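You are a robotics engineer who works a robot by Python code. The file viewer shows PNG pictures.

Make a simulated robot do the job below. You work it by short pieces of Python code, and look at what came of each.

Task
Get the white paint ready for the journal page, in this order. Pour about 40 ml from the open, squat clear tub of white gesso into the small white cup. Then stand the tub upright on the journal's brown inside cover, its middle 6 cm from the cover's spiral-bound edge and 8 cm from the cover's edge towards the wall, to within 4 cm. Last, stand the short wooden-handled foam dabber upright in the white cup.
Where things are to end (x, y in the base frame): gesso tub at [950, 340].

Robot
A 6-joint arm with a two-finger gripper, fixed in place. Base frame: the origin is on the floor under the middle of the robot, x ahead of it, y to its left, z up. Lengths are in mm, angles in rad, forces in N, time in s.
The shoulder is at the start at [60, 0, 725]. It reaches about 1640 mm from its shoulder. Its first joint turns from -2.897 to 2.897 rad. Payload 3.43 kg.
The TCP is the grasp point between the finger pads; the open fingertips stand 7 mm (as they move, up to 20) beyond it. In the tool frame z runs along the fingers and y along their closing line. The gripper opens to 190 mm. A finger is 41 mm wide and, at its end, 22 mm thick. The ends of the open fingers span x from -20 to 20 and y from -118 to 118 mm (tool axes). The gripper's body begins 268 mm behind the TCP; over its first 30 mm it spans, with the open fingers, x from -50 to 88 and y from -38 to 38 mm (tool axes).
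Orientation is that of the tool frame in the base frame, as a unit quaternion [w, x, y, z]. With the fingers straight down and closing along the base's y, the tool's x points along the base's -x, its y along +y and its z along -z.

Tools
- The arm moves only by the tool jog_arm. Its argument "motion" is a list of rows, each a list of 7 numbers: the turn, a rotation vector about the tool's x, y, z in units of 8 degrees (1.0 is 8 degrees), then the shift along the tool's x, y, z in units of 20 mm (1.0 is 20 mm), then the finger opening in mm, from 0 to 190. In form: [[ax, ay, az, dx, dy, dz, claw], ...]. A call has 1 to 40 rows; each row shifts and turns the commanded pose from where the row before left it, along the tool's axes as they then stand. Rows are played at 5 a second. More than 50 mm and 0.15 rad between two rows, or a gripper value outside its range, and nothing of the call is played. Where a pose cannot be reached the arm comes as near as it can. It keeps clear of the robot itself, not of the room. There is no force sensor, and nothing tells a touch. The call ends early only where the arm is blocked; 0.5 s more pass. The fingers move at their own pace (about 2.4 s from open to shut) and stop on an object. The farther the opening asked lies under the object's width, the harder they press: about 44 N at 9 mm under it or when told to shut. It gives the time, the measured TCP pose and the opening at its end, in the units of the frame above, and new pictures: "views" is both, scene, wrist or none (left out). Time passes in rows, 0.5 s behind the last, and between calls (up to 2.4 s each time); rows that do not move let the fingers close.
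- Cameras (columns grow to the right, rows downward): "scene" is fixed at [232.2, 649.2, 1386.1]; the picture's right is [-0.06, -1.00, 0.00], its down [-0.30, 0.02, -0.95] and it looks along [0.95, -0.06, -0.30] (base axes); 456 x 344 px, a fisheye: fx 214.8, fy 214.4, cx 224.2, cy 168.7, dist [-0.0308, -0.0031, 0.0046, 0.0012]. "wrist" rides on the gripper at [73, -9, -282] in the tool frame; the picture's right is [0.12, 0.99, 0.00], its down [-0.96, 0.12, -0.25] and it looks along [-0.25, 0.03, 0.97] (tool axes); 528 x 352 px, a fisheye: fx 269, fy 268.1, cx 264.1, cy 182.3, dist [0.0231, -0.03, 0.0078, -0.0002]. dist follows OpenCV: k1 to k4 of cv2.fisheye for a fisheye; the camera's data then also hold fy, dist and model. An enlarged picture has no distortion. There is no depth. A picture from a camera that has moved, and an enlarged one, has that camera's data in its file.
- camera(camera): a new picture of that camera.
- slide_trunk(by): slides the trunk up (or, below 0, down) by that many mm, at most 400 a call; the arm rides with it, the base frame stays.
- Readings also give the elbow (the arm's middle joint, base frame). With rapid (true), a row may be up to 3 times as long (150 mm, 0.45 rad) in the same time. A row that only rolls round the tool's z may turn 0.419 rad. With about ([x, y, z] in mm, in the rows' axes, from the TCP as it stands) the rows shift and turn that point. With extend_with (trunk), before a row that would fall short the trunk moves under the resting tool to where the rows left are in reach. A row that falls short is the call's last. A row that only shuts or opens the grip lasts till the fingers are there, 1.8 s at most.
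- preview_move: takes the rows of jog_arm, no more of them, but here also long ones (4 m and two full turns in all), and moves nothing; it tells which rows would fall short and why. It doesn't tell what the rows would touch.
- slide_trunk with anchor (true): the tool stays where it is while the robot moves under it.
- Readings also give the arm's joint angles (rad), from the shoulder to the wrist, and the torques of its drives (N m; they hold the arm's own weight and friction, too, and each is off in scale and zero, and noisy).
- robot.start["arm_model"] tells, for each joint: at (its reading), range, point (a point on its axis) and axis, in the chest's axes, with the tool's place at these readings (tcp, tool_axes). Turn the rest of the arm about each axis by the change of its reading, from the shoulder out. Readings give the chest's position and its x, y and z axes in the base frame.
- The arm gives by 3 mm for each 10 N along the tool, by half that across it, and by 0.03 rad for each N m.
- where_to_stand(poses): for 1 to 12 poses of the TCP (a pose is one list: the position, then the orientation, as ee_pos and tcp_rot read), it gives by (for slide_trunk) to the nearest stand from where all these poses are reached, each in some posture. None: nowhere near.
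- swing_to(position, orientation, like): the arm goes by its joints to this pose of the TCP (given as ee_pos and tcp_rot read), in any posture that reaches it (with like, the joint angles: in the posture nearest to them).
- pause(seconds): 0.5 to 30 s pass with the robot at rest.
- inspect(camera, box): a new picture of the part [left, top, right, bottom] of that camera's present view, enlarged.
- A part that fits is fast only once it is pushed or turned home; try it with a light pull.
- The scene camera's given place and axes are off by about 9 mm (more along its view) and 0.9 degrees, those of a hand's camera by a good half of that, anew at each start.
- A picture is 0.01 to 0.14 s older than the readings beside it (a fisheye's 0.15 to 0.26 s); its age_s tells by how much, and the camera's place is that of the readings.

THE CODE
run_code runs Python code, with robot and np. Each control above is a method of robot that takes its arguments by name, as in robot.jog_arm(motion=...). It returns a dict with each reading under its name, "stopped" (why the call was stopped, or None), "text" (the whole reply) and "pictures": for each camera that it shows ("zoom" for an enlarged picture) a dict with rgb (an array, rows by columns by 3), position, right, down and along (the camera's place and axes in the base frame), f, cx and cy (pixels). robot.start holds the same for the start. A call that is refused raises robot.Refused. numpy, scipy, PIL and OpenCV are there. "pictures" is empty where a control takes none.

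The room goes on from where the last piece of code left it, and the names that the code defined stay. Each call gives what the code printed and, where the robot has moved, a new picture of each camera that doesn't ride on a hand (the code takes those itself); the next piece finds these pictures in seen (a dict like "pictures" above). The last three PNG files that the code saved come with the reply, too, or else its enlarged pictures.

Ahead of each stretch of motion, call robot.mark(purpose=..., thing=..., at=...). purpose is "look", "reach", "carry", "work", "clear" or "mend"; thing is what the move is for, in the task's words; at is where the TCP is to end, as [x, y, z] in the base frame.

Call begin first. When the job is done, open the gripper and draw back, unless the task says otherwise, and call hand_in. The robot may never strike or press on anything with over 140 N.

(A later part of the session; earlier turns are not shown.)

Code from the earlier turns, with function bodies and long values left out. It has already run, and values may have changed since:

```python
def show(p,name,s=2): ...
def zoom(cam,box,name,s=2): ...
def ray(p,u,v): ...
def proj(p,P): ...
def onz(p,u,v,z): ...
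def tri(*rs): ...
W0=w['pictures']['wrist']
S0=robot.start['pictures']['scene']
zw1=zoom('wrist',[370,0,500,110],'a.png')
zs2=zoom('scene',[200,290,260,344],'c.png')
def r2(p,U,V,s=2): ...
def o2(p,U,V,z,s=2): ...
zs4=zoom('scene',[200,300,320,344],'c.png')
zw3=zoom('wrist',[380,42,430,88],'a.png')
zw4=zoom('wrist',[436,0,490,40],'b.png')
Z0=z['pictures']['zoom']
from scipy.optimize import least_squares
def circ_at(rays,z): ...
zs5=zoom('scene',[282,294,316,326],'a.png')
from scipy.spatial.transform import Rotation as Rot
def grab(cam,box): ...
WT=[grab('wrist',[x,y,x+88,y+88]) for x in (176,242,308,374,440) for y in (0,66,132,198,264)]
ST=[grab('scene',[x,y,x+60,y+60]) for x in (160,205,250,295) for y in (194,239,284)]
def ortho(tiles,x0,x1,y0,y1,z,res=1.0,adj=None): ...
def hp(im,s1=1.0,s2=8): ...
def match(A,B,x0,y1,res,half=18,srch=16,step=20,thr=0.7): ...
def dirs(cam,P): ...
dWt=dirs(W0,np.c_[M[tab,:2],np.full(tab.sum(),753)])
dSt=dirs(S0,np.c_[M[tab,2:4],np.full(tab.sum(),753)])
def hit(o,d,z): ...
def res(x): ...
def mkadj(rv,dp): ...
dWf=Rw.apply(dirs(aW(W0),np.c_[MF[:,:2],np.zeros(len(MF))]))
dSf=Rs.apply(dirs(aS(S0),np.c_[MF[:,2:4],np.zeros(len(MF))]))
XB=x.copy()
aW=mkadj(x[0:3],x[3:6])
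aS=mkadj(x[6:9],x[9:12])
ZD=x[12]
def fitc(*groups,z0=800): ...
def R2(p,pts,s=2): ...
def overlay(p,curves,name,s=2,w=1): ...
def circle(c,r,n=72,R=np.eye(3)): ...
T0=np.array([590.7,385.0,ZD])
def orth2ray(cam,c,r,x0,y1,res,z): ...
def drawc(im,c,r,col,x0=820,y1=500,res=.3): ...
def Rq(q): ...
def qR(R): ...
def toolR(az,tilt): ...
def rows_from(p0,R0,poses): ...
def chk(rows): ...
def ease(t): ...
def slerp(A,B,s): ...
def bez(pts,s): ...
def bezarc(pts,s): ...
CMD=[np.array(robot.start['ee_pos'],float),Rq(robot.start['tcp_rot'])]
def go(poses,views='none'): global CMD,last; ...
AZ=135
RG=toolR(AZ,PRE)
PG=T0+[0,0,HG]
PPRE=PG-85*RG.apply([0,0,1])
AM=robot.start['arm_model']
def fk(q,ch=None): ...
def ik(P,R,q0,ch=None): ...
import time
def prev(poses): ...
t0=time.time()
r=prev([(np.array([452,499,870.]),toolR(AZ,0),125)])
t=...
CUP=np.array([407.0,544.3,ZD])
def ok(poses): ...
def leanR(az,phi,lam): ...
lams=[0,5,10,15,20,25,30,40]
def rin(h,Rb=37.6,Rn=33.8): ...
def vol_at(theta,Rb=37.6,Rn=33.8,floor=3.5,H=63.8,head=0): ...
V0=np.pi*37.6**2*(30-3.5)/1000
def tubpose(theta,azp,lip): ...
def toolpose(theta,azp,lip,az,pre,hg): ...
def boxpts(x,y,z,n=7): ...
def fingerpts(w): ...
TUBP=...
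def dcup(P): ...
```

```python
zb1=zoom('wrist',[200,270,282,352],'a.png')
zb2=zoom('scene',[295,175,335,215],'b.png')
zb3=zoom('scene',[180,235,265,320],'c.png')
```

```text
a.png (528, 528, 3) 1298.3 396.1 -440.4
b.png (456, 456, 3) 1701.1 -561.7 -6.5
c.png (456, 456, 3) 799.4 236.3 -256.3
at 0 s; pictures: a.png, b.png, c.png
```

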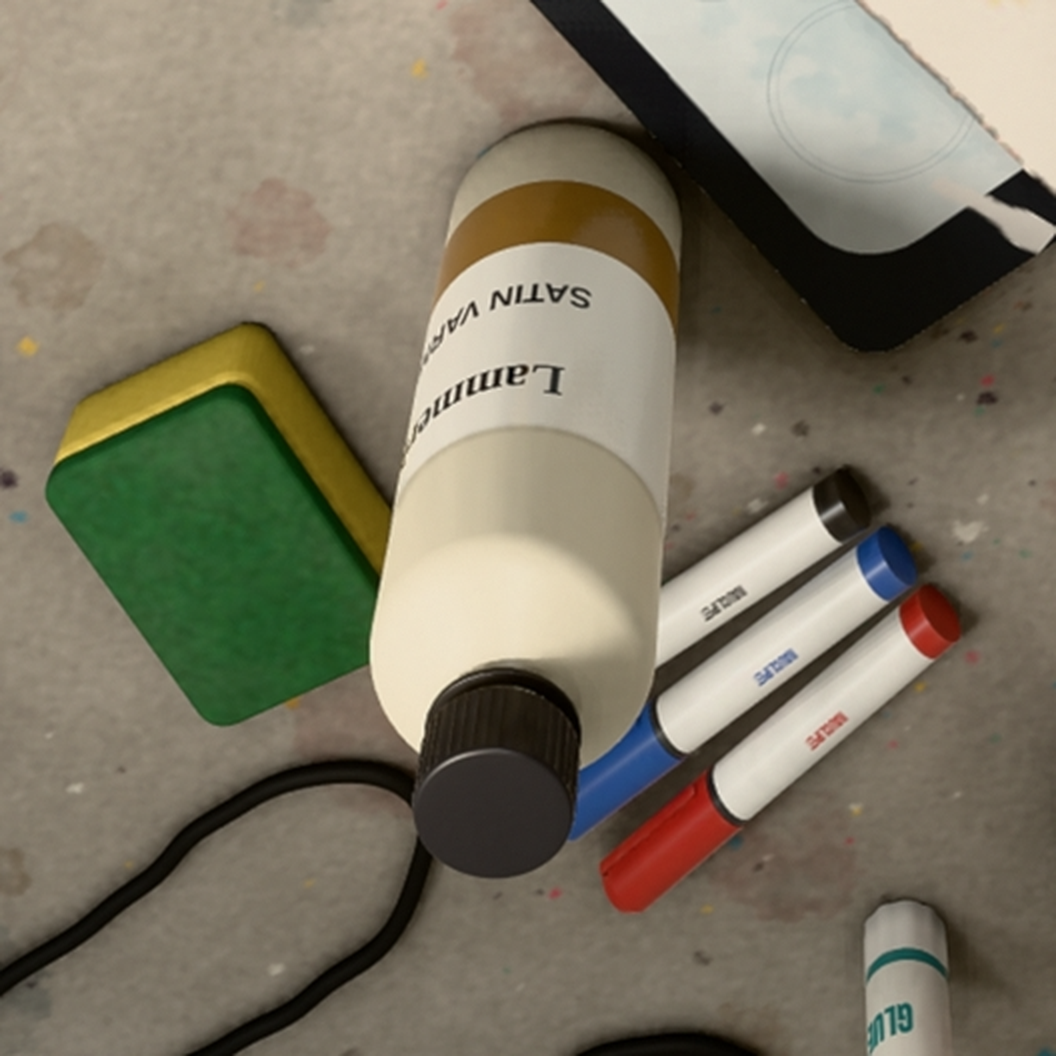

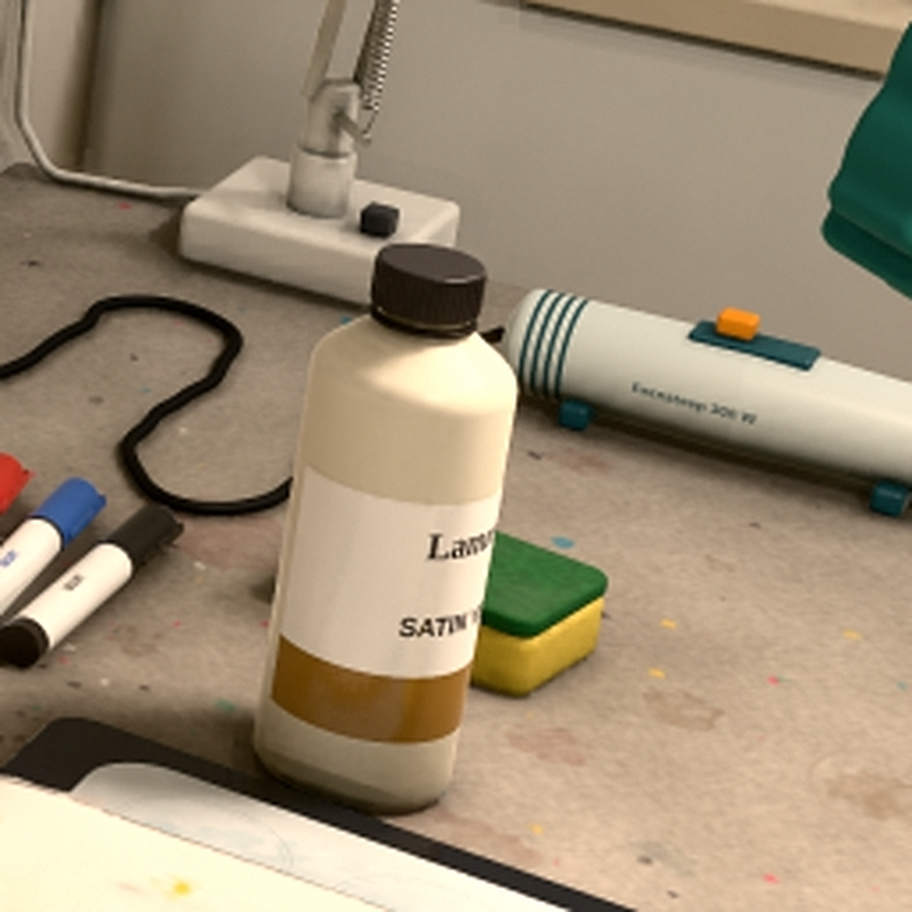

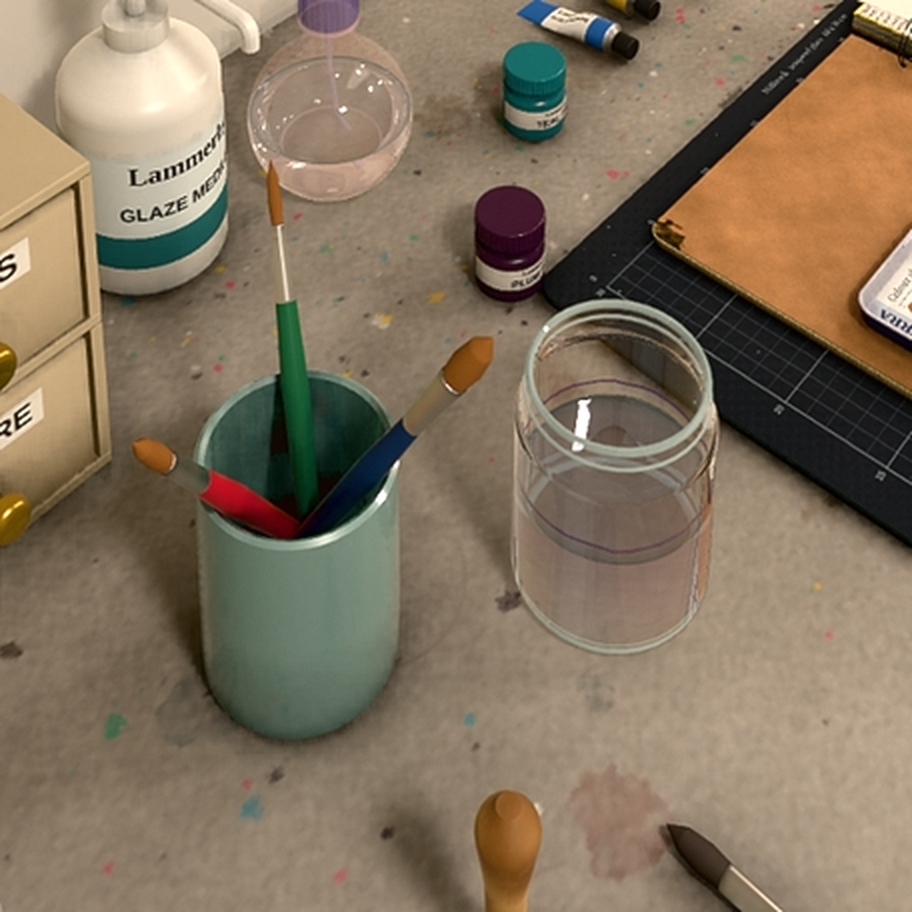

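```python
print('bottle',tri(r2(aW(zb1),493,812),r2(aS(zb2),430,263)))
print('jar rim',tri(r2(aW(zw1),471,998),r2(aS(zb3),618,378)))
print('blue brush',tri(r2(aW(zw1),738,924),r2(aS(zb3),490,338)))
print('red brush',tri(r2(aW(zw1),990,882),r2(aS(zb3),134,445)))
q=np.array(AM['at'])
for P,R in [(PG,toolR(130,58)),toolpose(56,100,np.r_[CUP[:2]-14*np.array([np.cos(1.745),np.sin(1.745)]),853],125,58,39),(np.array([956,350,810.]),toolR(128,58))]:
    q,e=ik(P,R,q); pts=fk(q)[2]; print(P,q,round(e,2),'elbow',pts[3].round(0),'wrist',pts[5].round(0),ok([(P,R,80)]))
for az,pre,off in [(125,58,25),(128,58,26),(120,58,25)]:
    azp=az-off; p=np.array([np.cos(np.radians(azp)),np.sin(np.radians(azp)),0])
    lip=np.r_[CUP[:2]-14*p[:2],817+38]
    s=''
    for th in (35,44,52,58,62,66,70):
        P,R=toolpose(th,azp,lip,az,pre,39); b,Rt=tubpose(th,azp,lip)
        s+=' | %d %s t%.0f f%.0f'%(th,'ok' if ok([(P,R,80)]) else 'X',dcup(b+Rt.apply(TUBP)),dcup(P+R.apply(fingerpts(80))))
    print(az,pre,off,s)
```

```text
bottle (array([1252.23,   58.51,  952.63]), [0.10811774623699125, 0.10811774623724608])
jar rim (array([717.81, 555.46, 859.62]), [0.7255270022753086, 0.725527002275551])
blue brush (array([673.95, 610.54, 928.45]), [0.15613118303267237, 0.15613118303259657])
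red brush (array([639.44, 728.75, 926.48]), [0.07610046417986654, 0.07610046418028081])
[590.7  385.   798.82] [-0.15  0.47  0.    1.86  0.81  1.53  0.67] 0.0 elbow [ 416.   54. 1336.] wrist [ 817.  115. 1019.] True
[416.4  490.99 868.15] [-0.8   0.26  0.    1.68  0.21  1.51  1.92] 0.0 elbow [ 219.  164. 1396.] wrist [ 562.  521. 1256.] True
[956. 350. 810.] [-0.07  0.95  0.    0.84  0.85  1.93  1.04] 0.0 elbow [ 663.   39. 1096.] wrist [1173.   73. 1030.] True
125 58 25  | 35 ok t0 f14 | 44 ok t4 f17 | 52 ok t10 f18 | 58 ok t14 f19 | 62 ok t17 f20 | 66 ok t20 f21 | 70 ok t22 f22
128 58 26  | 35 ok t0 f14 | 44 ok t4 f16 | 52 ok t10 f17 | 58 ok t15 f18 | 62 ok t17 f19 | 66 ok t20 f20 | 70 ok t22 f21
120 58 25  | 35 ok t0 f14 | 44 ok t4 f17 | 52 ok t10 f18 | 58 ok t14 f19 | 62 ok t17 f20 | 66 ok t20 f21 | 70 ok t22 f22
at 0 s; pictures: scene
```

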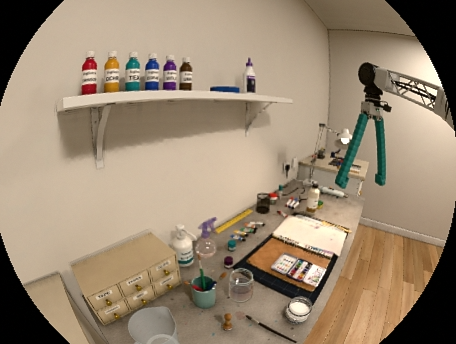

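```python
AZ=128; PRE=55; HG=39
RG=toolR(AZ,PRE); PG=T0+[0,0,HG]; ZG=RG.apply([0,0,1])
PPRE=PG-70*ZG+[0,0,22]
n=15
path1=[(bezarc([CMD[0],(CMD[0]+PPRE)/2+[0,0,10],PPRE-45*ZG+[0,0,20],PPRE],ease((i+1)/n)),slerp(CMD[1],RG,ease((i+1)/n)),float(190-70*ease((i+1)/n))) for i in range(n)]
print(PPRE,prev(path1+[(PG,RG,120)])['text'])
azp=125-28; p=np.array([np.cos(np.radians(azp)),np.sin(np.radians(azp)),0]); lip=np.r_[CUP[:2]-14*p[:2],817+38]
good=all(ok([(*toolpose(th,azp,lip,125,PRE,HG),80)]) for th in (44,56,66)) and ok([(np.array([956,350,870.]),RG,80),(np.array([956,350,810.]),RG,80)])
print(good,[round(dcup((lambda a:a[0]+a[1].apply(fingerpts(80)))(toolpose(th,azp,lip,125,PRE,HG))),1) for th in (44,56,66)])
if good:
    robot.mark(purpose='reach',thing='gesso tub',at=[float(a) for a in PG])
    r1=go(path1,'wrist'); W1=r1['pictures']['wrist']; show(W1,'a.png')
```

```text
[626.   339.81 862.97] every row is in reach
False [np.float64(13.5), np.float64(15.0), np.float64(17.3)]
at 0 s; pictures: scene
```

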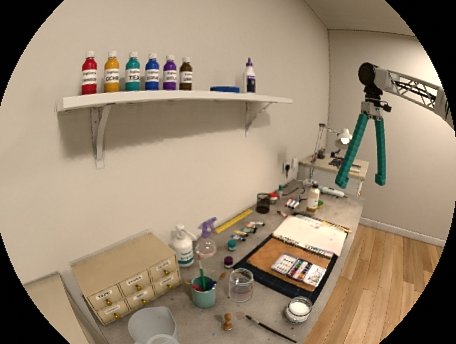

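```python
for th in (44,56,60,66): print(th,prev([(*toolpose(th,azp,lip,125,PRE,HG),80)])['text'])
for az in (120,128,135):
  for zz in (900,870,840,810):
    P=np.array([956,350,zz*1.]); R=toolR(az,PRE); q,e=ik(P,R,AM['at'])
    print(az,zz,q,prev([(P,R,80)])['text'][:150])
```

```text
44 every row is in reach
56 every row is in reach
60 every row is in reach
66 every row is in reach
120 900 [-0.05  0.83  0.    0.89  0.86  1.86  1.16] would fall short: row 1 (row 1: joint 5 at its end (1 is at the shoulder); short by 208.0 mm and 0.803 rad; another posture of the arm reaches the las
120 870 [-0.05  0.83  0.    0.94  0.85  1.82  1.12] every row is in reach
120 840 [-0.05  0.84  0.    0.98  0.84  1.79  1.08] every row is in reach
120 810 [-0.05  0.85  0.    1.02  0.84  1.76  1.05] every row is in reach
128 900 [-0.07  0.93  0.    0.69  0.86  2.02  1.17] would fall short: row 1 (row 1: joint 5 at its end (1 is at the shoulder); short by 254.0 mm and 0.908 rad; another posture of the arm reaches the las
128 870 [-0.07  1.42  0.   -0.43  1.25  2.34  1.83] would fall short: row 1 (row 1: joint 5 at its end (1 is at the shoulder); short by 245.0 mm and 0.82 rad; another posture of the arm reaches the last
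128 840 [-0.07  0.93  0.    0.8   0.82  1.94  1.08] would fall short: row 1 (row 1: joint 5 at its end (1 is at the shoulder); short by 202.0 mm and 0.646 rad; another posture of the arm reaches the las
128 810 [-0.07  0.93  0.    0.85  0.8   1.9   1.04] every row is in reach
135 900 [-0.1   1.05  0.    0.42  0.89  2.19  1.23] would fall short: row 1 (row 1: joint 5 at its end (1 is at the shoulder); short by 265.0 mm and 0.89 rad; no clear posture reaches the last pose from
135 870 [-0.1   1.03  0.    0.52  0.84  2.13  1.15] would fall short: row 1 (row 1: joint 5 at its end (1 is at the shoulder); short by 267.0 mm and 0.855 rad; the last pose is in reach with the trunk m
135 840 [-0.1   1.39  0.   -0.28  1.15  2.38  1.63] would fall short: row 1 (row 1: joint 5 at its end (1 is at the shoulder); short by 257.0 mm and 0.785 rad; the last pose is in reach with the trunk m
135 810 [-0.1   1.02  0.    0.66  0.79  2.04  1.04] would fall short: row 1 (row 1: joint 5 at its end (1 is at the shoulder); short by 237.0 mm and 0.681 rad; the last pose is in reach with the trunk m
at 0 s; pictures: scene
```

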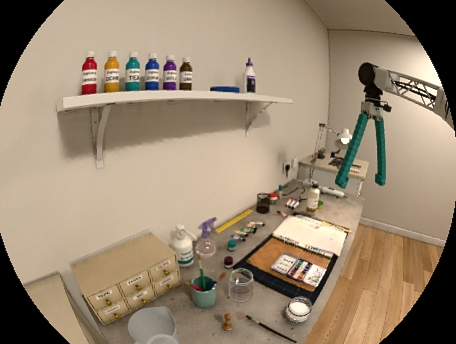

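```python
AZ=120; PRE=55; HG=42
RG=toolR(AZ,PRE); PG=T0+[0,0,HG]; ZG=RG.apply([0,0,1])
PPRE=PG-70*ZG+[0,0,22]
n=15
path1=[(bezarc([CMD[0],(CMD[0]+PPRE)/2+[0,0,10],PPRE-45*ZG+[0,0,20],PPRE],ease((i+1)/n)),slerp(CMD[1],RG,ease((i+1)/n)),float(190-70*ease((i+1)/n))) for i in range(n)]
azp=AZ-27; p=np.array([np.cos(np.radians(azp)),np.sin(np.radians(azp)),0]); lip=np.r_[CUP[:2]-14*p[:2],817+38]
later=[(PG,RG,120),(PG+[0,0,80],RG,80)]+[(*toolpose(th,azp,lip,AZ,PRE,HG),80) for th in (40,56,66,40)]+[(PG+[0,0,80],RG,80),(np.array([957,352,870.]),RG,80),(np.array([957,352,812.]),RG,80)]
t=prev(path1+later)['text']; print(PPRE,t,[round(dcup((lambda a:a[0]+a[1].apply(fingerpts(80)))(toolpose(th,azp,lip,AZ,PRE,HG))),1) for th in (44,56,66)])
if 'every row' in t:
    robot.mark(purpose='reach',thing='gesso tub',at=[float(a) for a in PG])
    r1=go(path1,'wrist'); W1=r1['pictures']['wrist']; show(W1,'a.png')
```

```text
[619.37 335.34 865.97] every row is in reach [np.float64(16.0), np.float64(17.0), np.float64(18.7)]
n 15 max step 42.7 mm 0.139 rad
t: 3.5
ee_pos: [621.1, 337.0, 866.4]
tcp_rot: [-0.399, 0.445, 0.768, 0.232]
grip_width: 120.3
joint angles: [-0.056, 0.356, 0.0, 1.854, 0.824, 1.522, 0.801]
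joint torques: [-4.51, -53.51, 4.3, -16.39, 0.23, 1.57, 0.46]
elbow: [352.0, 15.2, 1372.7]
joints allow a turn about the tool's z of: [2.094, -3.665]
trunk travel left (down, up): [-100.0, 140.0]
chest position: [0.4, -0.4, 724.6]
chest axes: [[1.0, 0.0, -0.0001], [0.0, 1.0, -0.0001], [0.0001, 0.0001, 1.0]]
err [1.73 1.66 0.43] [-0.01, -0.09, -0.22]
at 3 s; pictures: scene, a.png
```

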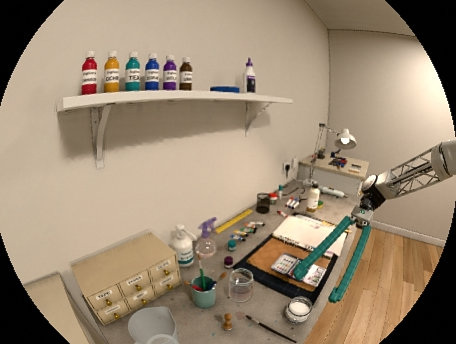

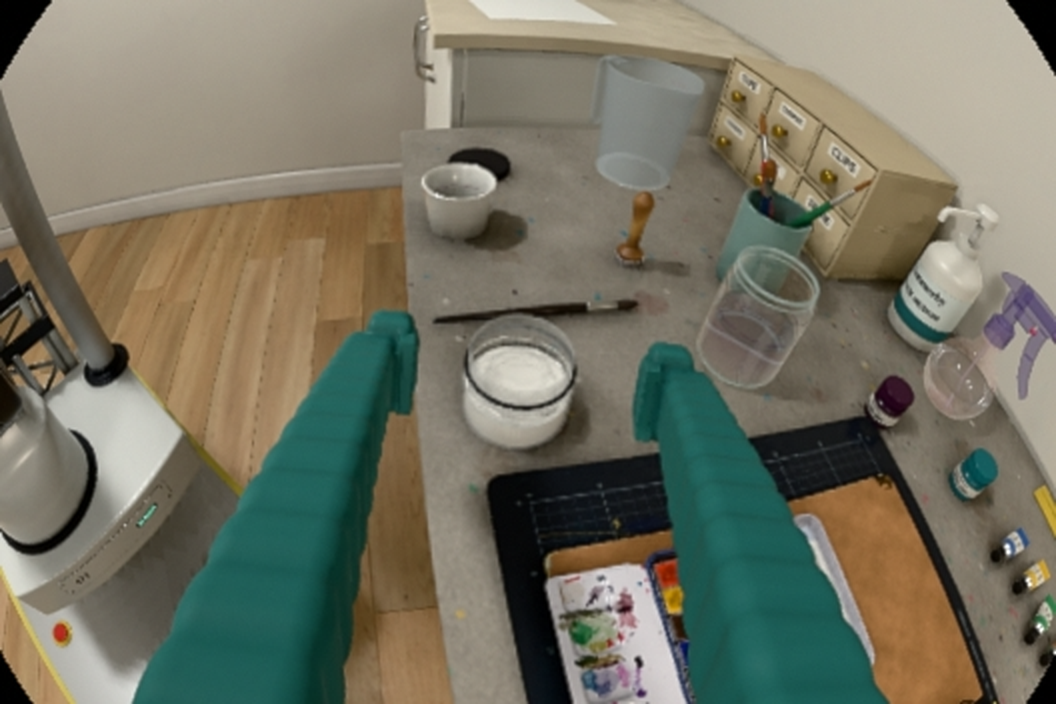

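```python
W1=robot.camera(camera='wrist')['pictures']['wrist']
print({a:b for a,b in W1.items() if a!='rgb'})
WT1=[grab('wrist',[x,y,x+88,y+88]) for x in (190,256,322,388,440) for y in (40,106,172,238)]
z1t=zoom('wrist',[222,150,298,226],'a.png')
z1c=zoom('wrist',[200,70,260,130],'b.png')
z1d=zoom('wrist',[290,86,346,142],'c.png')
```

```text
{'position': array([ 707.8,  167.5, 1087.4]), 'right': array([0.83, 0.55, 0.1 ]), 'down': array([ 0.48, -0.6 , -0.65]), 'along': array([-0.3 ,  0.58, -0.76]), 'f': 269.0, 'cx': 264.1, 'cy': 182.3, 'fy': 268.1, 'dist': array([ 0.02, -0.03,  0.01, -0.  ]), 'model': 'fisheye', 'age_s': 0.184}
a.png (528, 528, 3) 1837.3 292.6 223.4
b.png (528, 528, 3) 1969.7 532.6 904.1
c.png (528, 528, 3) 1969.7 -154.3 793.7
at 3 s; pictures: a.png, b.png, c.png
```

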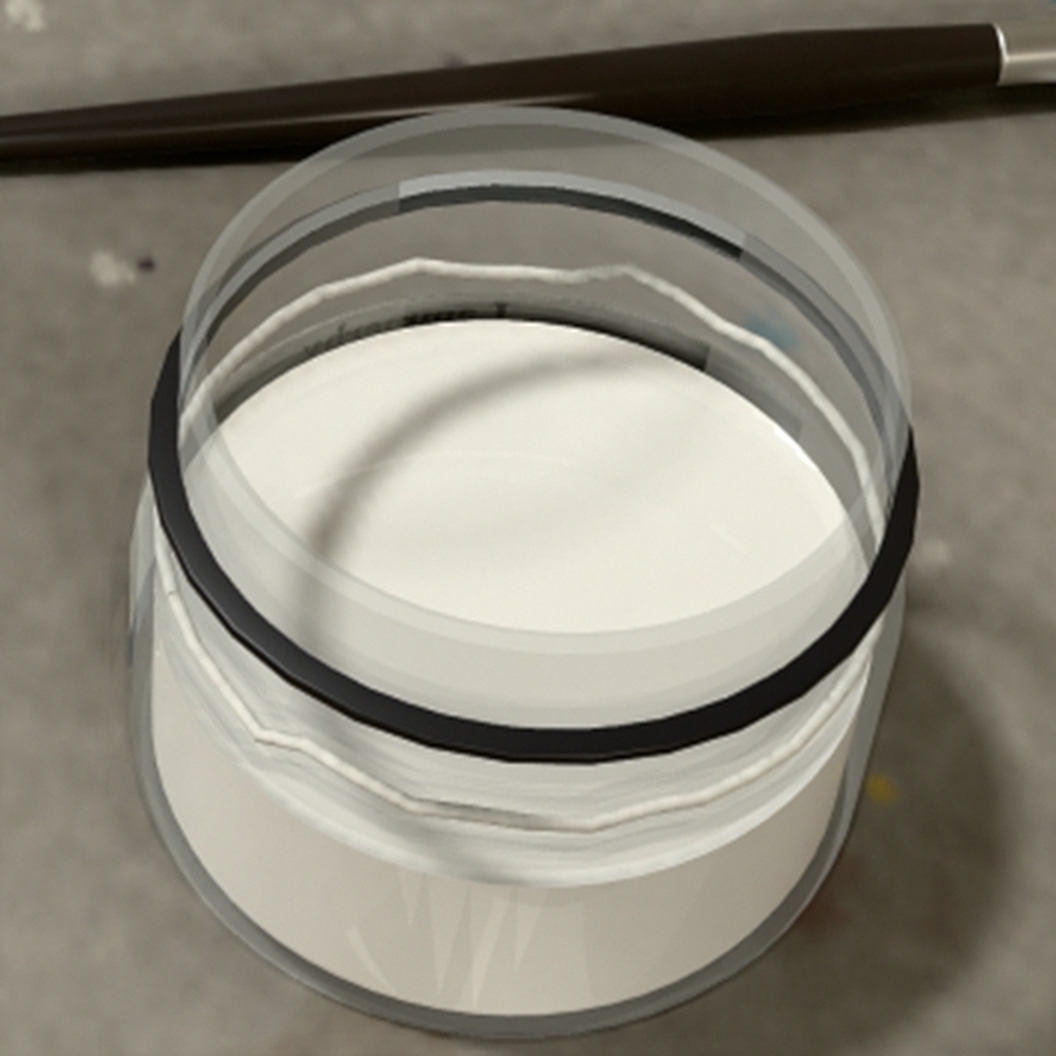

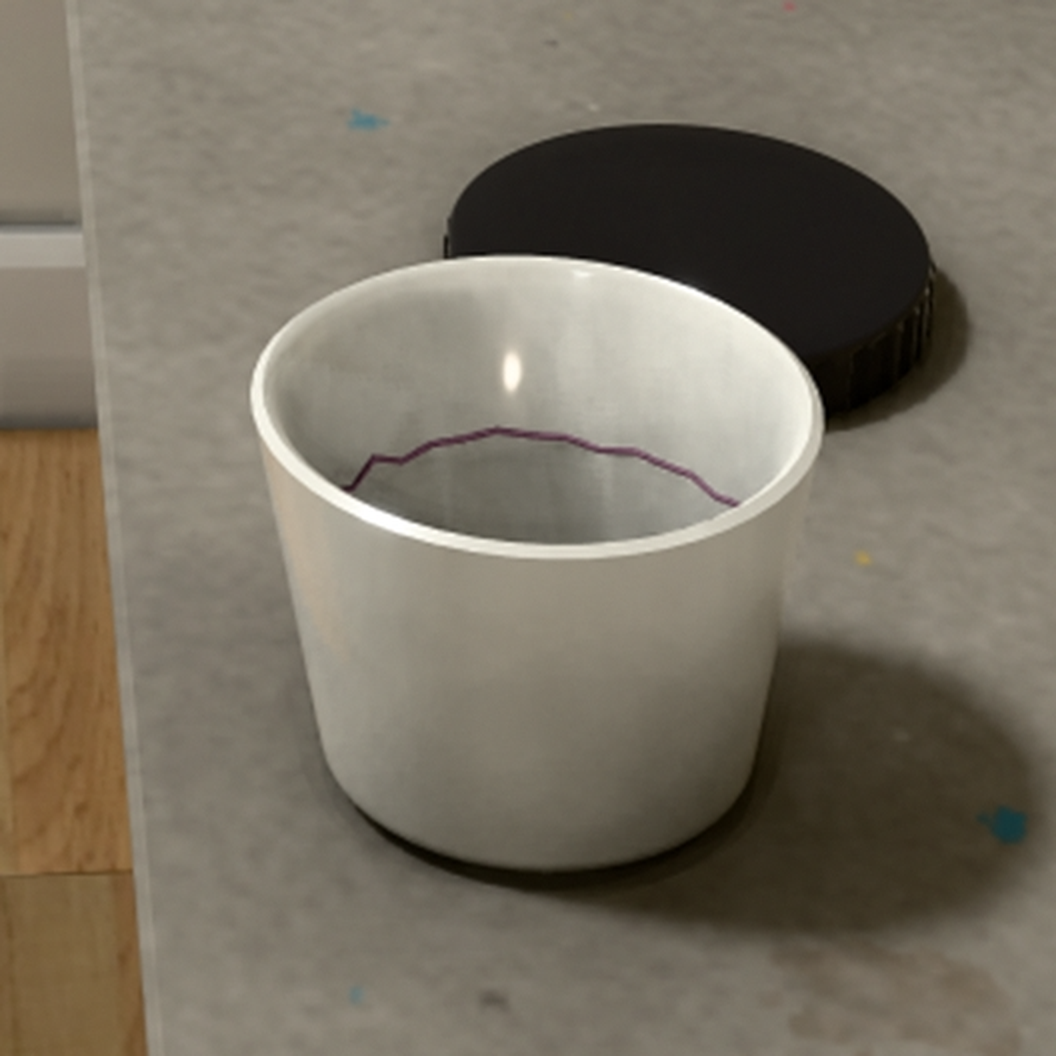

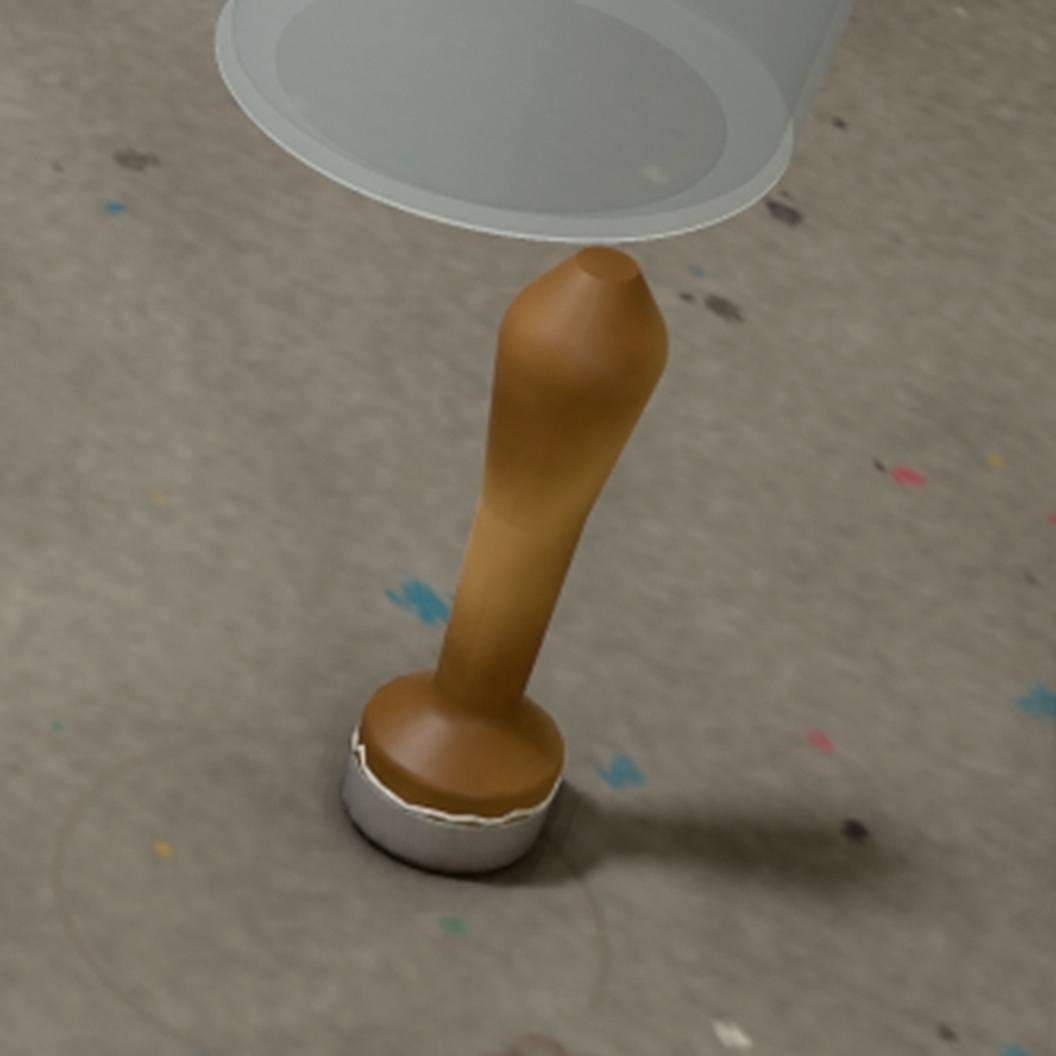

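```python
def Cm(p): return np.array([p['right'],p['down'],p['along']])
VIEWS=[S0,W0,W1]   # 0 = scene
HE=np.r_[Cm(W0)@XB[0:3],Cm(W0)@XB[3:6]]; SC=XB[6:12].copy(); PN={1:np.zeros(6),2:np.zeros(6)}
def corr(i,HE_=None,SC_=None,PN_=None):
    HE_=HE if HE_ is None else HE_; SC_=SC if SC_ is None else SC_; PN_=PN if PN_ is None else PN_
    if i==0: return SC_[:3],SC_[3:]
    C=Cm(VIEWS[i]); n=PN_.get(i,np.zeros(6))
    return C.T@HE_[:3]+n[:3],C.T@HE_[3:]+n[3:]
def ADJ(i): return mkadj(*corr(i))
def adjw(p):
    C=Cm(p); return mkadj(C.T@HE[:3],C.T@HE[3:])(p)
OBS=[(1,0,dWt,dSt,'desk',0.4),(1,0,dWf,dSf,'floor',1.5)]
TILES={0:ST+[zs4,Z0],1:WT,2:WT1}
def addmatch(i,j,box=(300,1100,250,850),res=0.6,thr=0.6,srch=14):
    x0,x1,y0,y1=box
    A=ortho(TILES[i],x0,x1,y0,y1,ZD,res,ADJ(i)); B=ortho(TILES[j],x0,x1,y0,y1,ZD,res,ADJ(j))
    m=match(A,B,x0,y1,res,half=22,srch=srch,step=26,thr=thr)
    uu=(m[:,0]-m[:,1])*.7071; vv=(m[:,0]+m[:,1])*.7071
    m=m[~((uu>190)&(uu<890)&(vv<1050))&(vv>630)]
    d=m[:,2:4]-m[:,:2]; print(i,j,len(m),np.median(d,0),d.std(0))
    def raw(k,P): return Rot.from_rotvec(corr(k)[0]).inv().apply(dirs(ADJ(k)(VIEWS[k]),np.c_[P,np.full(len(P),ZD)]))
    OBS.append((i,j,raw(i,m[:,:2]),raw(j,m[:,2:4]),'desk',0.4))
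def solve():
    global HE,SC,PN,ZD
    ids=list(range(1,len(VIEWS)))
    def un(x): return x[:6],x[6:12],{k:x[13+6*n:19+6*n] for n,k in enumerate(ids)},x[12]
    def f(x,parts=False):
        h,s,pn,zd=un(x); out=[]
        for i,j,di,dj,kind,sg in OBS:
            zz=zd if kind=='desk' else 0
            (ri,ti),(rj,tj)=corr(i,h,s,pn),corr(j,h,s,pn)
            e=(hit(VIEWS[i]['position']+ti,Rot.from_rotvec(ri).apply(di),zz)-hit(VIEWS[j]['position']+tj,Rot.from_rotvec(rj).apply(dj),zz))[:,:2].ravel()
            if parts: print(i,j,kind,round(np.median(np.abs(e)),2))
            e=e/sg; out.append(np.sign(e)*np.sqrt(np.log1p(e*e))*min(1,np.sqrt(120/len(e))))
        out+= [h[:3]/0.005,h[3:]/3,s[:3]/0.009,s[3:]/6]+[np.r_[pn[k][:3]/0.0015,pn[k][3:]/0.6] for k in ids]
        return np.concatenate(out)
    x0=np.r_[HE,SC,ZD,np.concatenate([PN.get(k,np.zeros(6)) for k in ids])]
    sc=np.r_[[.01]*3,[5]*3,[.01]*3,[5]*3,5,np.tile([.01]*3+[5]*3,len(ids))]
    s=least_squares(f,x0,x_scale=sc); HE,SC,PN,ZD=un(s.x); f(s.x,True)
    sd=np.sqrt(np.diag(np.linalg.inv(s.jac.T@s.jac)))
    print('HE',np.degrees(HE[:3]),HE[3:],'sd',np.degrees(sd[:3]),sd[3:6]); print('SC',np.degrees(SC[:3]),SC[3:],'ZD',round(ZD,2),round(sd[12],2))
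    for k in ids: print(k,np.degrees(PN[k][:3]),PN[k][3:])
addmatch(2,1); addmatch(2,0); solve()
def remeasure():
    a0,a1,a2=ADJ(0),ADJ(1),ADJ(2)
    g=R2(a1(zw4),[(430,447),(380,457),(330,492),(290,550),(266,630),(275,690),(310,735),(365,751),(420,738),(470,697),(510,640),(529,560),(520,505),(480,460)])
    g+=[ray(a0(Z0),190+(U+.5)/8-.5,326+(V+.5)/8-.5) for U,V in [(420,164),(330,200),(272,300),(252,440),(275,590),(330,730),(420,840),(520,874),(620,840),(680,730),(695,600),(675,460),(620,320),(530,210)]]
    g+=R2(a2(z1c),[(251,395),(280,330),(380,273),(510,255),(650,270),(760,325),(823,415),(790,490),(690,543),(560,559),(420,541),(300,480)])
    cup=fitc(g); print('cup rim',cup)
    g=R2(a1(zw3),[(660,264),(740,285),(810,355),(843,470),(830,570),(780,665),(720,725)])+R2(a0(zs5),[(245,152),(290,110),(360,93),(440,112),(520,160),(590,235),(632,315),(645,380)])+R2(a2(z1t),[(182,325),(230,225),(350,137),(520,105),(690,140),(820,230),(900,350),(570,654)])
    rim=fitc(g); print('tub rim',rim)
    print('inner rim',circ_at(R2(a2(z1t),[(200,335),(250,232),(360,153),(520,123),(680,155),(805,240),(880,350),(835,530),(720,607),(570,633),(400,600),(270,510)]),rim[0][2]))
    g=R2(a1(zw3),[(520,327),(600,348),(670,415),(705,520),(695,620),(660,700)])+R2(a0(zs5),[(260,226),(330,208),(410,225),(490,275),(560,350),(598,420)])+R2(a2(z1t),[(220,425),(300,362),(400,328),(500,319),(600,332),(700,371),(790,438),(840,500),(560,885),(400,862),(700,855),(800,783)])
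    print('liq',fitc(g))
    print('liq bottom',circ_at(R2(a2(z1t),[(165,800),(230,900),(350,980),(520,1016),(660,992),(770,915),(825,830)]),ZD+3))
    print('body bottom',circ_at(R2(a2(z1t),[(145,800),(210,912),(340,1000),(520,1039),(670,1012),(790,925),(845,835)]),ZD+1))
    print('cup bottom',circ_at(R2(a2(z1c),[(335,780),(400,838),(480,864),(560,870),(660,852),(735,803)]),ZD+2))
    dab=tri(r2(a1(zw1),632,752),r2(a0(zs2),425,345),r2(a2(z1d),607,264)); print('dab top',dab)
    print('dab base',circ_at(R2(a2(z1d),[(345,805),(380,850),(455,873),(510,862),(540,835)]),ZD+.5))
    return cup[0],rim[0],dab[0]
cupm,rimm,dabm=remeasure()
```

```text
2 1 267 [-4.59  6.78] [1.69 1.6 ]
2 0 151 [-5.24  6.77] [1.82 1.19]
1 0 desk 0.15
1 0 floor 0.35
2 1 desk 0.09
2 0 desk 0.09
HE [0.3  0.26 0.17] [-2.68 -4.48 -0.15] sd [0.06 0.07 0.11] [1.65 0.81 1.92]
SC [-0.68  0.13 -0.47] [ 2.63  1.07 -6.58] ZD 760.97 1.08
1 [ 0.04 -0.01 -0.01] [ 0.17  0.1  -0.26]
2 [0.03 0.03 0.01] [-0.2  -0.11  0.4 ]
cup rim (array([406.34, 543.01, 816.14,  37.19]), np.float64(0.3820488960832023))
tub rim (array([589.26, 382.7 , 824.93,  35.83]), np.float64(0.28332622689383935))
inner rim (array([589.22, 382.62]), np.float64(33.39033828008844), np.float64(0.2517831436459192))
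liq (array([589.32, 383.12, 789.97,  37.76]), np.float64(0.225730507492385))
liq bottom (array([588.66, 384.27]), np.float64(38.01213690965168), np.float64(0.17194730769992017))
body bottom (array([588.44, 384.87]), np.float64(40.140483714700004), np.float64(0.1625144462675657))
cup bottom (array([405.27, 544.01]), np.float64(30.11357021926309), np.float64(0.11436079592614062))
dab top (array([576.07, 608.87, 844.93]), [1.0255942097285184, 0.474701137031899, 0.5919885825214977])
dab base (array([576.54, 609.3 ]), np.float64(13.754458442858454), np.float64(0.2644982677674868))
at 3 s; pictures: none, as the robot has not moved
```

```python
zfl=grab('wrist',[160,145,230,215]); zfr=grab('wrist',[300,160,370,230])
Pm=np.array(last['ee_pos']); Rm=Rq(last['tcp_rot'])
def padlines(w):
    out=[]
    for s in (-1,1):
        for zz,col in ((-15,'red'),(0,'yellow'),(15,'blue')):
            out.append((Pm+Rm.apply(np.c_[np.linspace(-20,20,21),np.full(21,s*w/2),np.full(21,zz)]),col))
    return out
overlay(ADJ(2)(zfl),padlines(120.3),'a.png',w=2); overlay(ADJ(2)(zfr),padlines(120.3),'b.png',w=2)
```

```text
at 3 s; pictures: a.png, b.png
```

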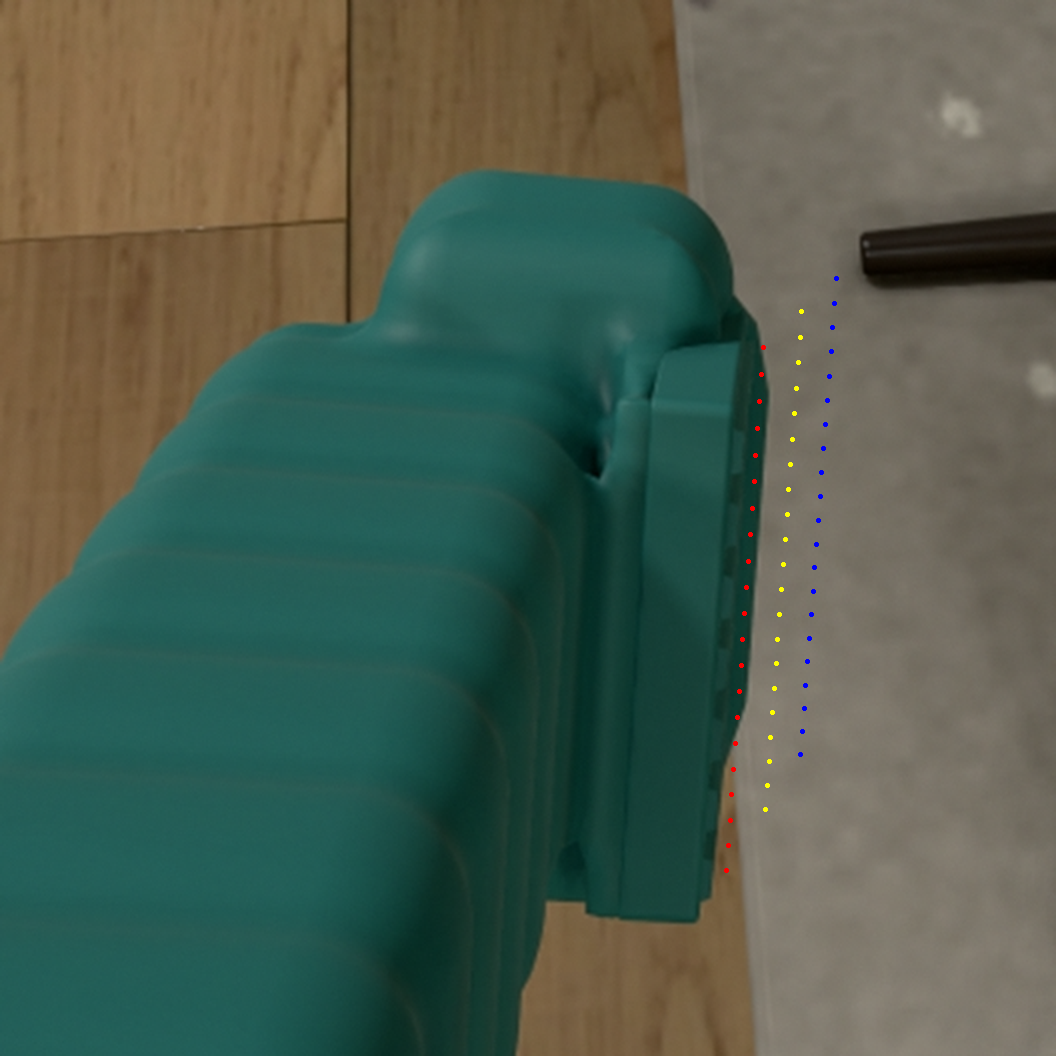

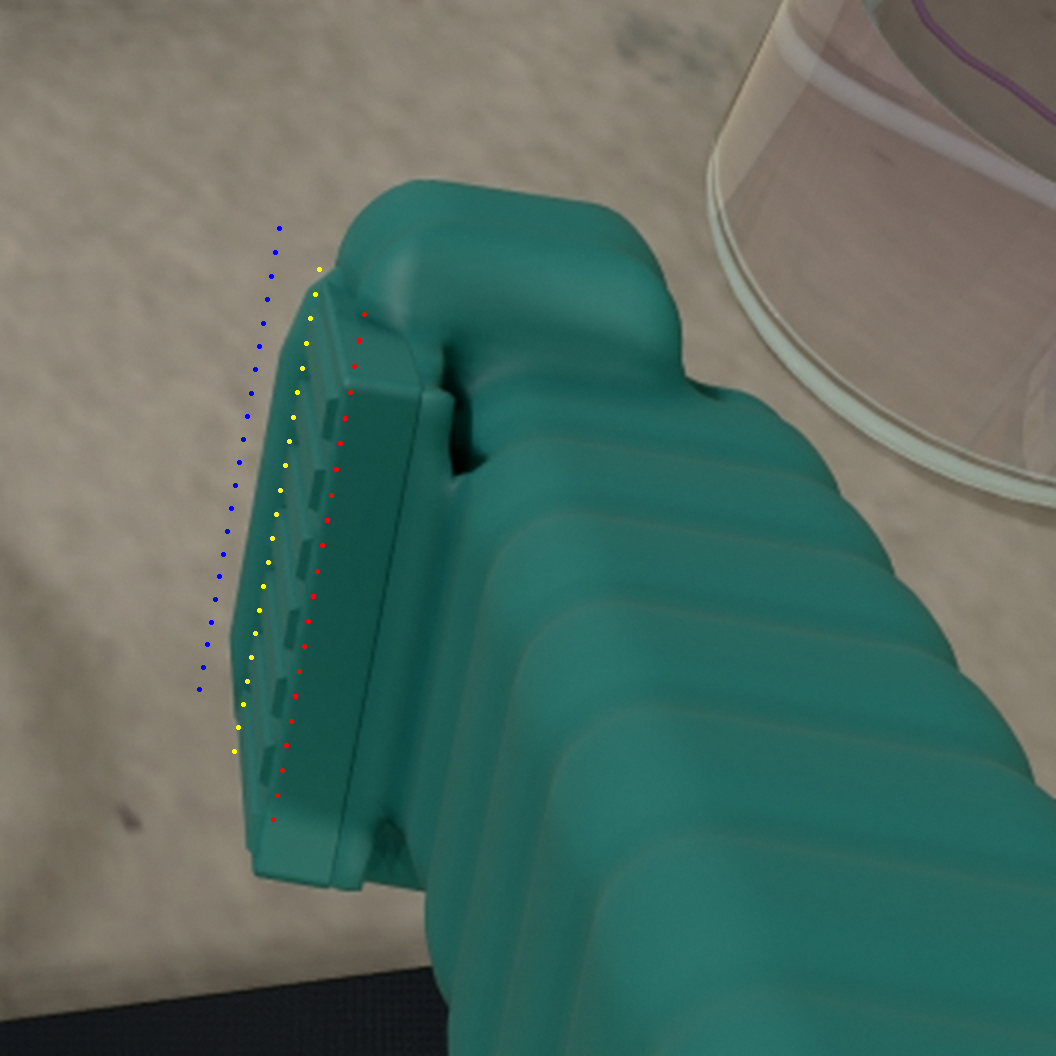

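```python
T0=np.array([589.0,382.8,ZD]); CUP=np.array([406.0,543.0,ZD]); HG=41
PG=T0+[0,0,HG]; bias=np.array([1.0,1.0,0.3])
n=6
p0=CMD[0].copy()
path=[(bezarc([p0,PG-bias-35*ZG+[0,0,6],PG-bias],ease((i+1)/n)),RG,float(120-18*ease((i+1)/n))) for i in range(n)]
path+=[(PG-bias,RG,102.0),(PG-bias,RG,72.0),(PG-bias,RG,72.0)]
robot.mark(purpose='reach',thing='gesso tub',at=[float(a) for a in PG])
r2_=go(path,'wrist'); show(r2_['pictures']['wrist'],'a.png')
z2t=zoom('wrist',[210,130,316,236],'b.png')
z2s=zoom('scene',[272,282,326,336],'c.png')
```

```text
n 9 max step 20.6 mm 0.000 rad
t: 6.8
ee_pos: [589.9, 383.1, 802.1]
tcp_rot: [-0.4, 0.442, 0.768, 0.233]
grip_width: 78.7
joint angles: [-0.126, 0.379, 0.0, 1.969, 0.876, 1.395, 0.728]
joint torques: [-6.42, -51.68, 2.66, -12.67, -0.19, 1.46, 0.39]
elbow: [363.6, 39.0, 1366.8]
joints allow a turn about the tool's z of: [2.269, -3.665]
trunk travel left (down, up): [-100.0, 140.0]
chest position: [0.3, -0.4, 724.6]
chest axes: [[1.0, 0.0, -0.0001], [0.0, 1.0, -0.0001], [0.0001, 0.0001, 1.0]]
err [1.9  1.3  0.43] [0.27, -0.13, 0.03]
b.png (528, 528, 3) 1302.9 269.4 260.3
c.png (456, 456, 3) 814.6 -163.1 -491.2
at 7 s; pictures: scene, a.png, b.png, c.png
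```

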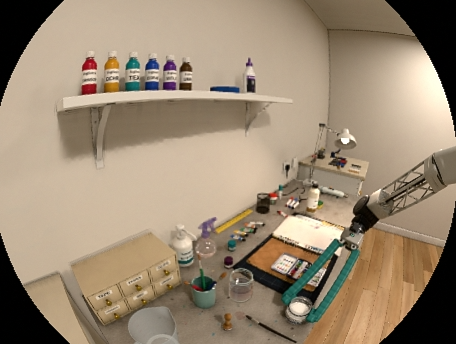

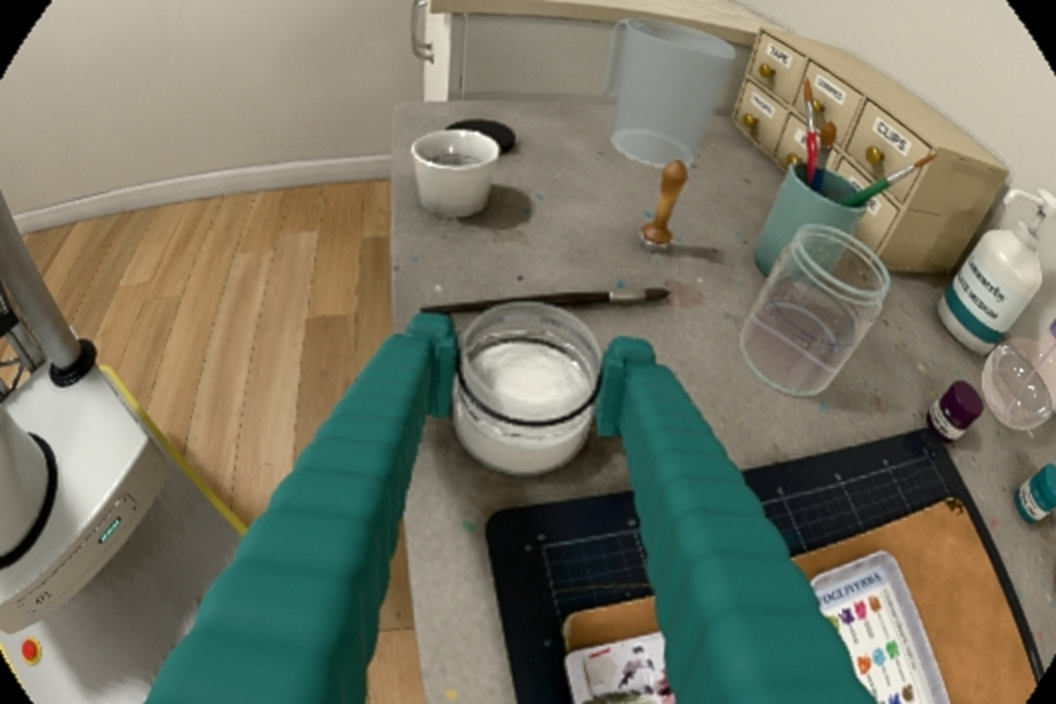

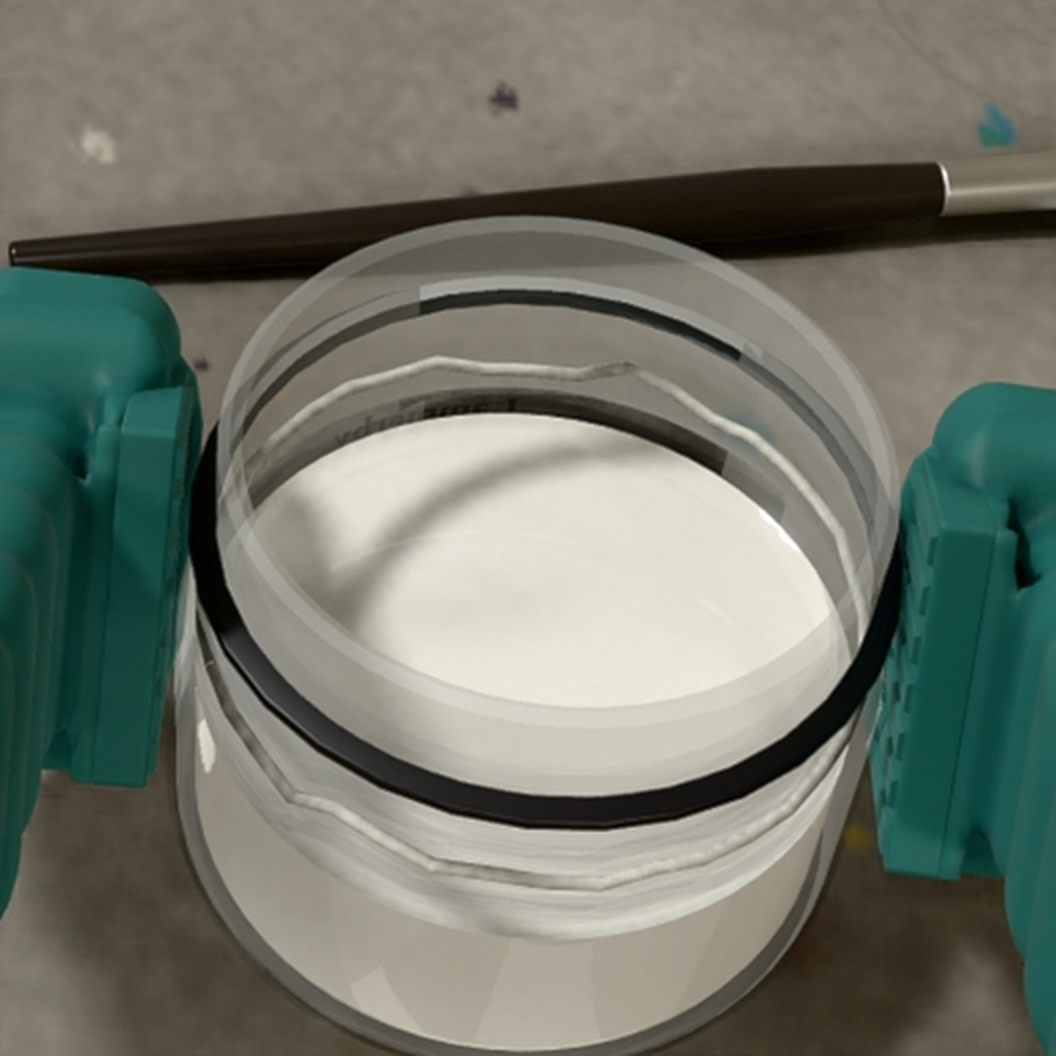

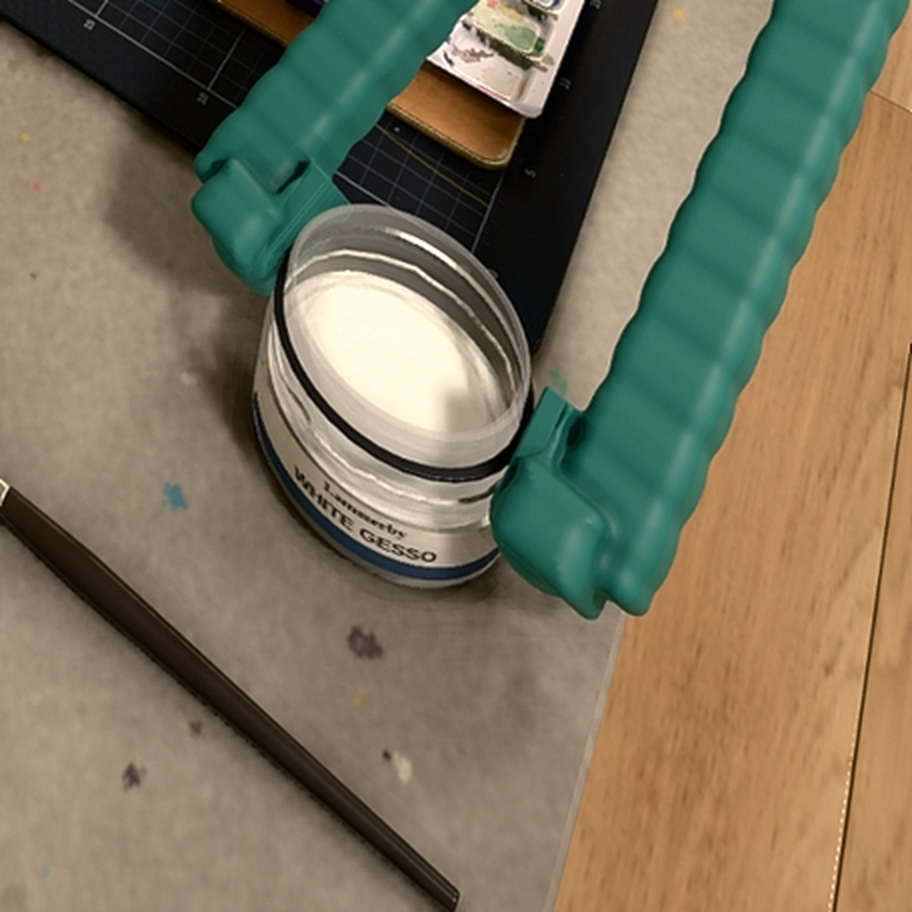

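```python
W2=robot.camera(camera='wrist')['pictures']['wrist']
WT2_=[grab('wrist',[x,y,x+88,y+88]) for x in (190,256,322,388,440) for y in (40,106,172,238)]
VIEWS.append(W2); TILES[3]=WT2_; PN[3]=np.zeros(6)
addmatch(3,1); addmatch(3,0); solve(); cupm,rimm,dabm=remeasure()
rimpts=[(217,470),(240,375),(310,290),(420,230),(530,215),(660,237),(780,305),(865,410),(897,510),(600,727)]
c,r,e=circ_at(R2(ADJ(3)(z2t),rimpts),rimm[2]); print('rim now',c,r,e)
Pm=np.array(last['ee_pos']); Rm=Rq(last['tcp_rot'])
TB=Rm.inv().apply(np.r_[c,ZD]-Pm); TR=Rm.inv()   # tub base and attitude in the tool frame
print('tub base in tool',TB, 'H',rimm[2]-ZD)
```

```text
3 1 381 [-0.16 -0.35] [0.9  0.99]
3 0 249 [ 0.12 -0.46] [0.76 0.49]
1 0 desk 0.14
1 0 floor 0.35
2 1 desk 0.09
2 0 desk 0.09
3 1 desk 0.08
3 0 desk 0.09
HE [0.3  0.26 0.12] [-1.89 -3.97  1.7 ] sd [0.05 0.06 0.09] [1.57 0.7  1.79]
SC [-0.68  0.13 -0.44] [ 3.46  0.8  -8.02] ZD 760.19 1.03
1 [ 0.07 -0.01 -0.02] [ 0.02 -0.08 -0.1 ]
2 [ 0.02  0.05 -0.  ] [-0.01 -0.7   0.87]
3 [ 0.01 -0.01  0.04] [-0.05  0.77 -0.75]
cup rim (array([407.09, 543.03, 815.28,  37.15]), np.float64(0.38515339170320045))
tub rim (array([589.9 , 383.  , 824.09,  35.79]), np.float64(0.2874142696566295))
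inner rim (array([589.84, 382.92]), np.float64(33.34651577367293), np.float64(0.250868156024127))
liq (array([589.96, 383.42, 789.18,  37.7 ]), np.float64(0.22691706930872835))
liq bottom (array([589.28, 384.58]), np.float64(37.96572424977126), np.float64(0.17137083637037775))
body bottom (array([589.06, 385.19]), np.float64(40.091717739146496), np.float64(0.16210281395196788))
cup bottom (array([406.05, 544.02]), np.float64(30.07516611803521), np.float64(0.1149282363259666))
dab top (array([576.6 , 608.92, 844.05]), [1.0037395481708253, 0.4625030103331345, 0.5819848303775648])
dab base (array([577.07, 609.35]), np.float64(13.738619421513809), np.float64(0.2646693287806652))
rim now [589.35 382.77] 35.36972841781795 0.5912450779841696
tub base in tool [-34.41  -0.82  23.93] H 63.89958327721922
at 7 s; pictures: 371_zoom.png, 372_zoom.png, 373_zoom.png
```

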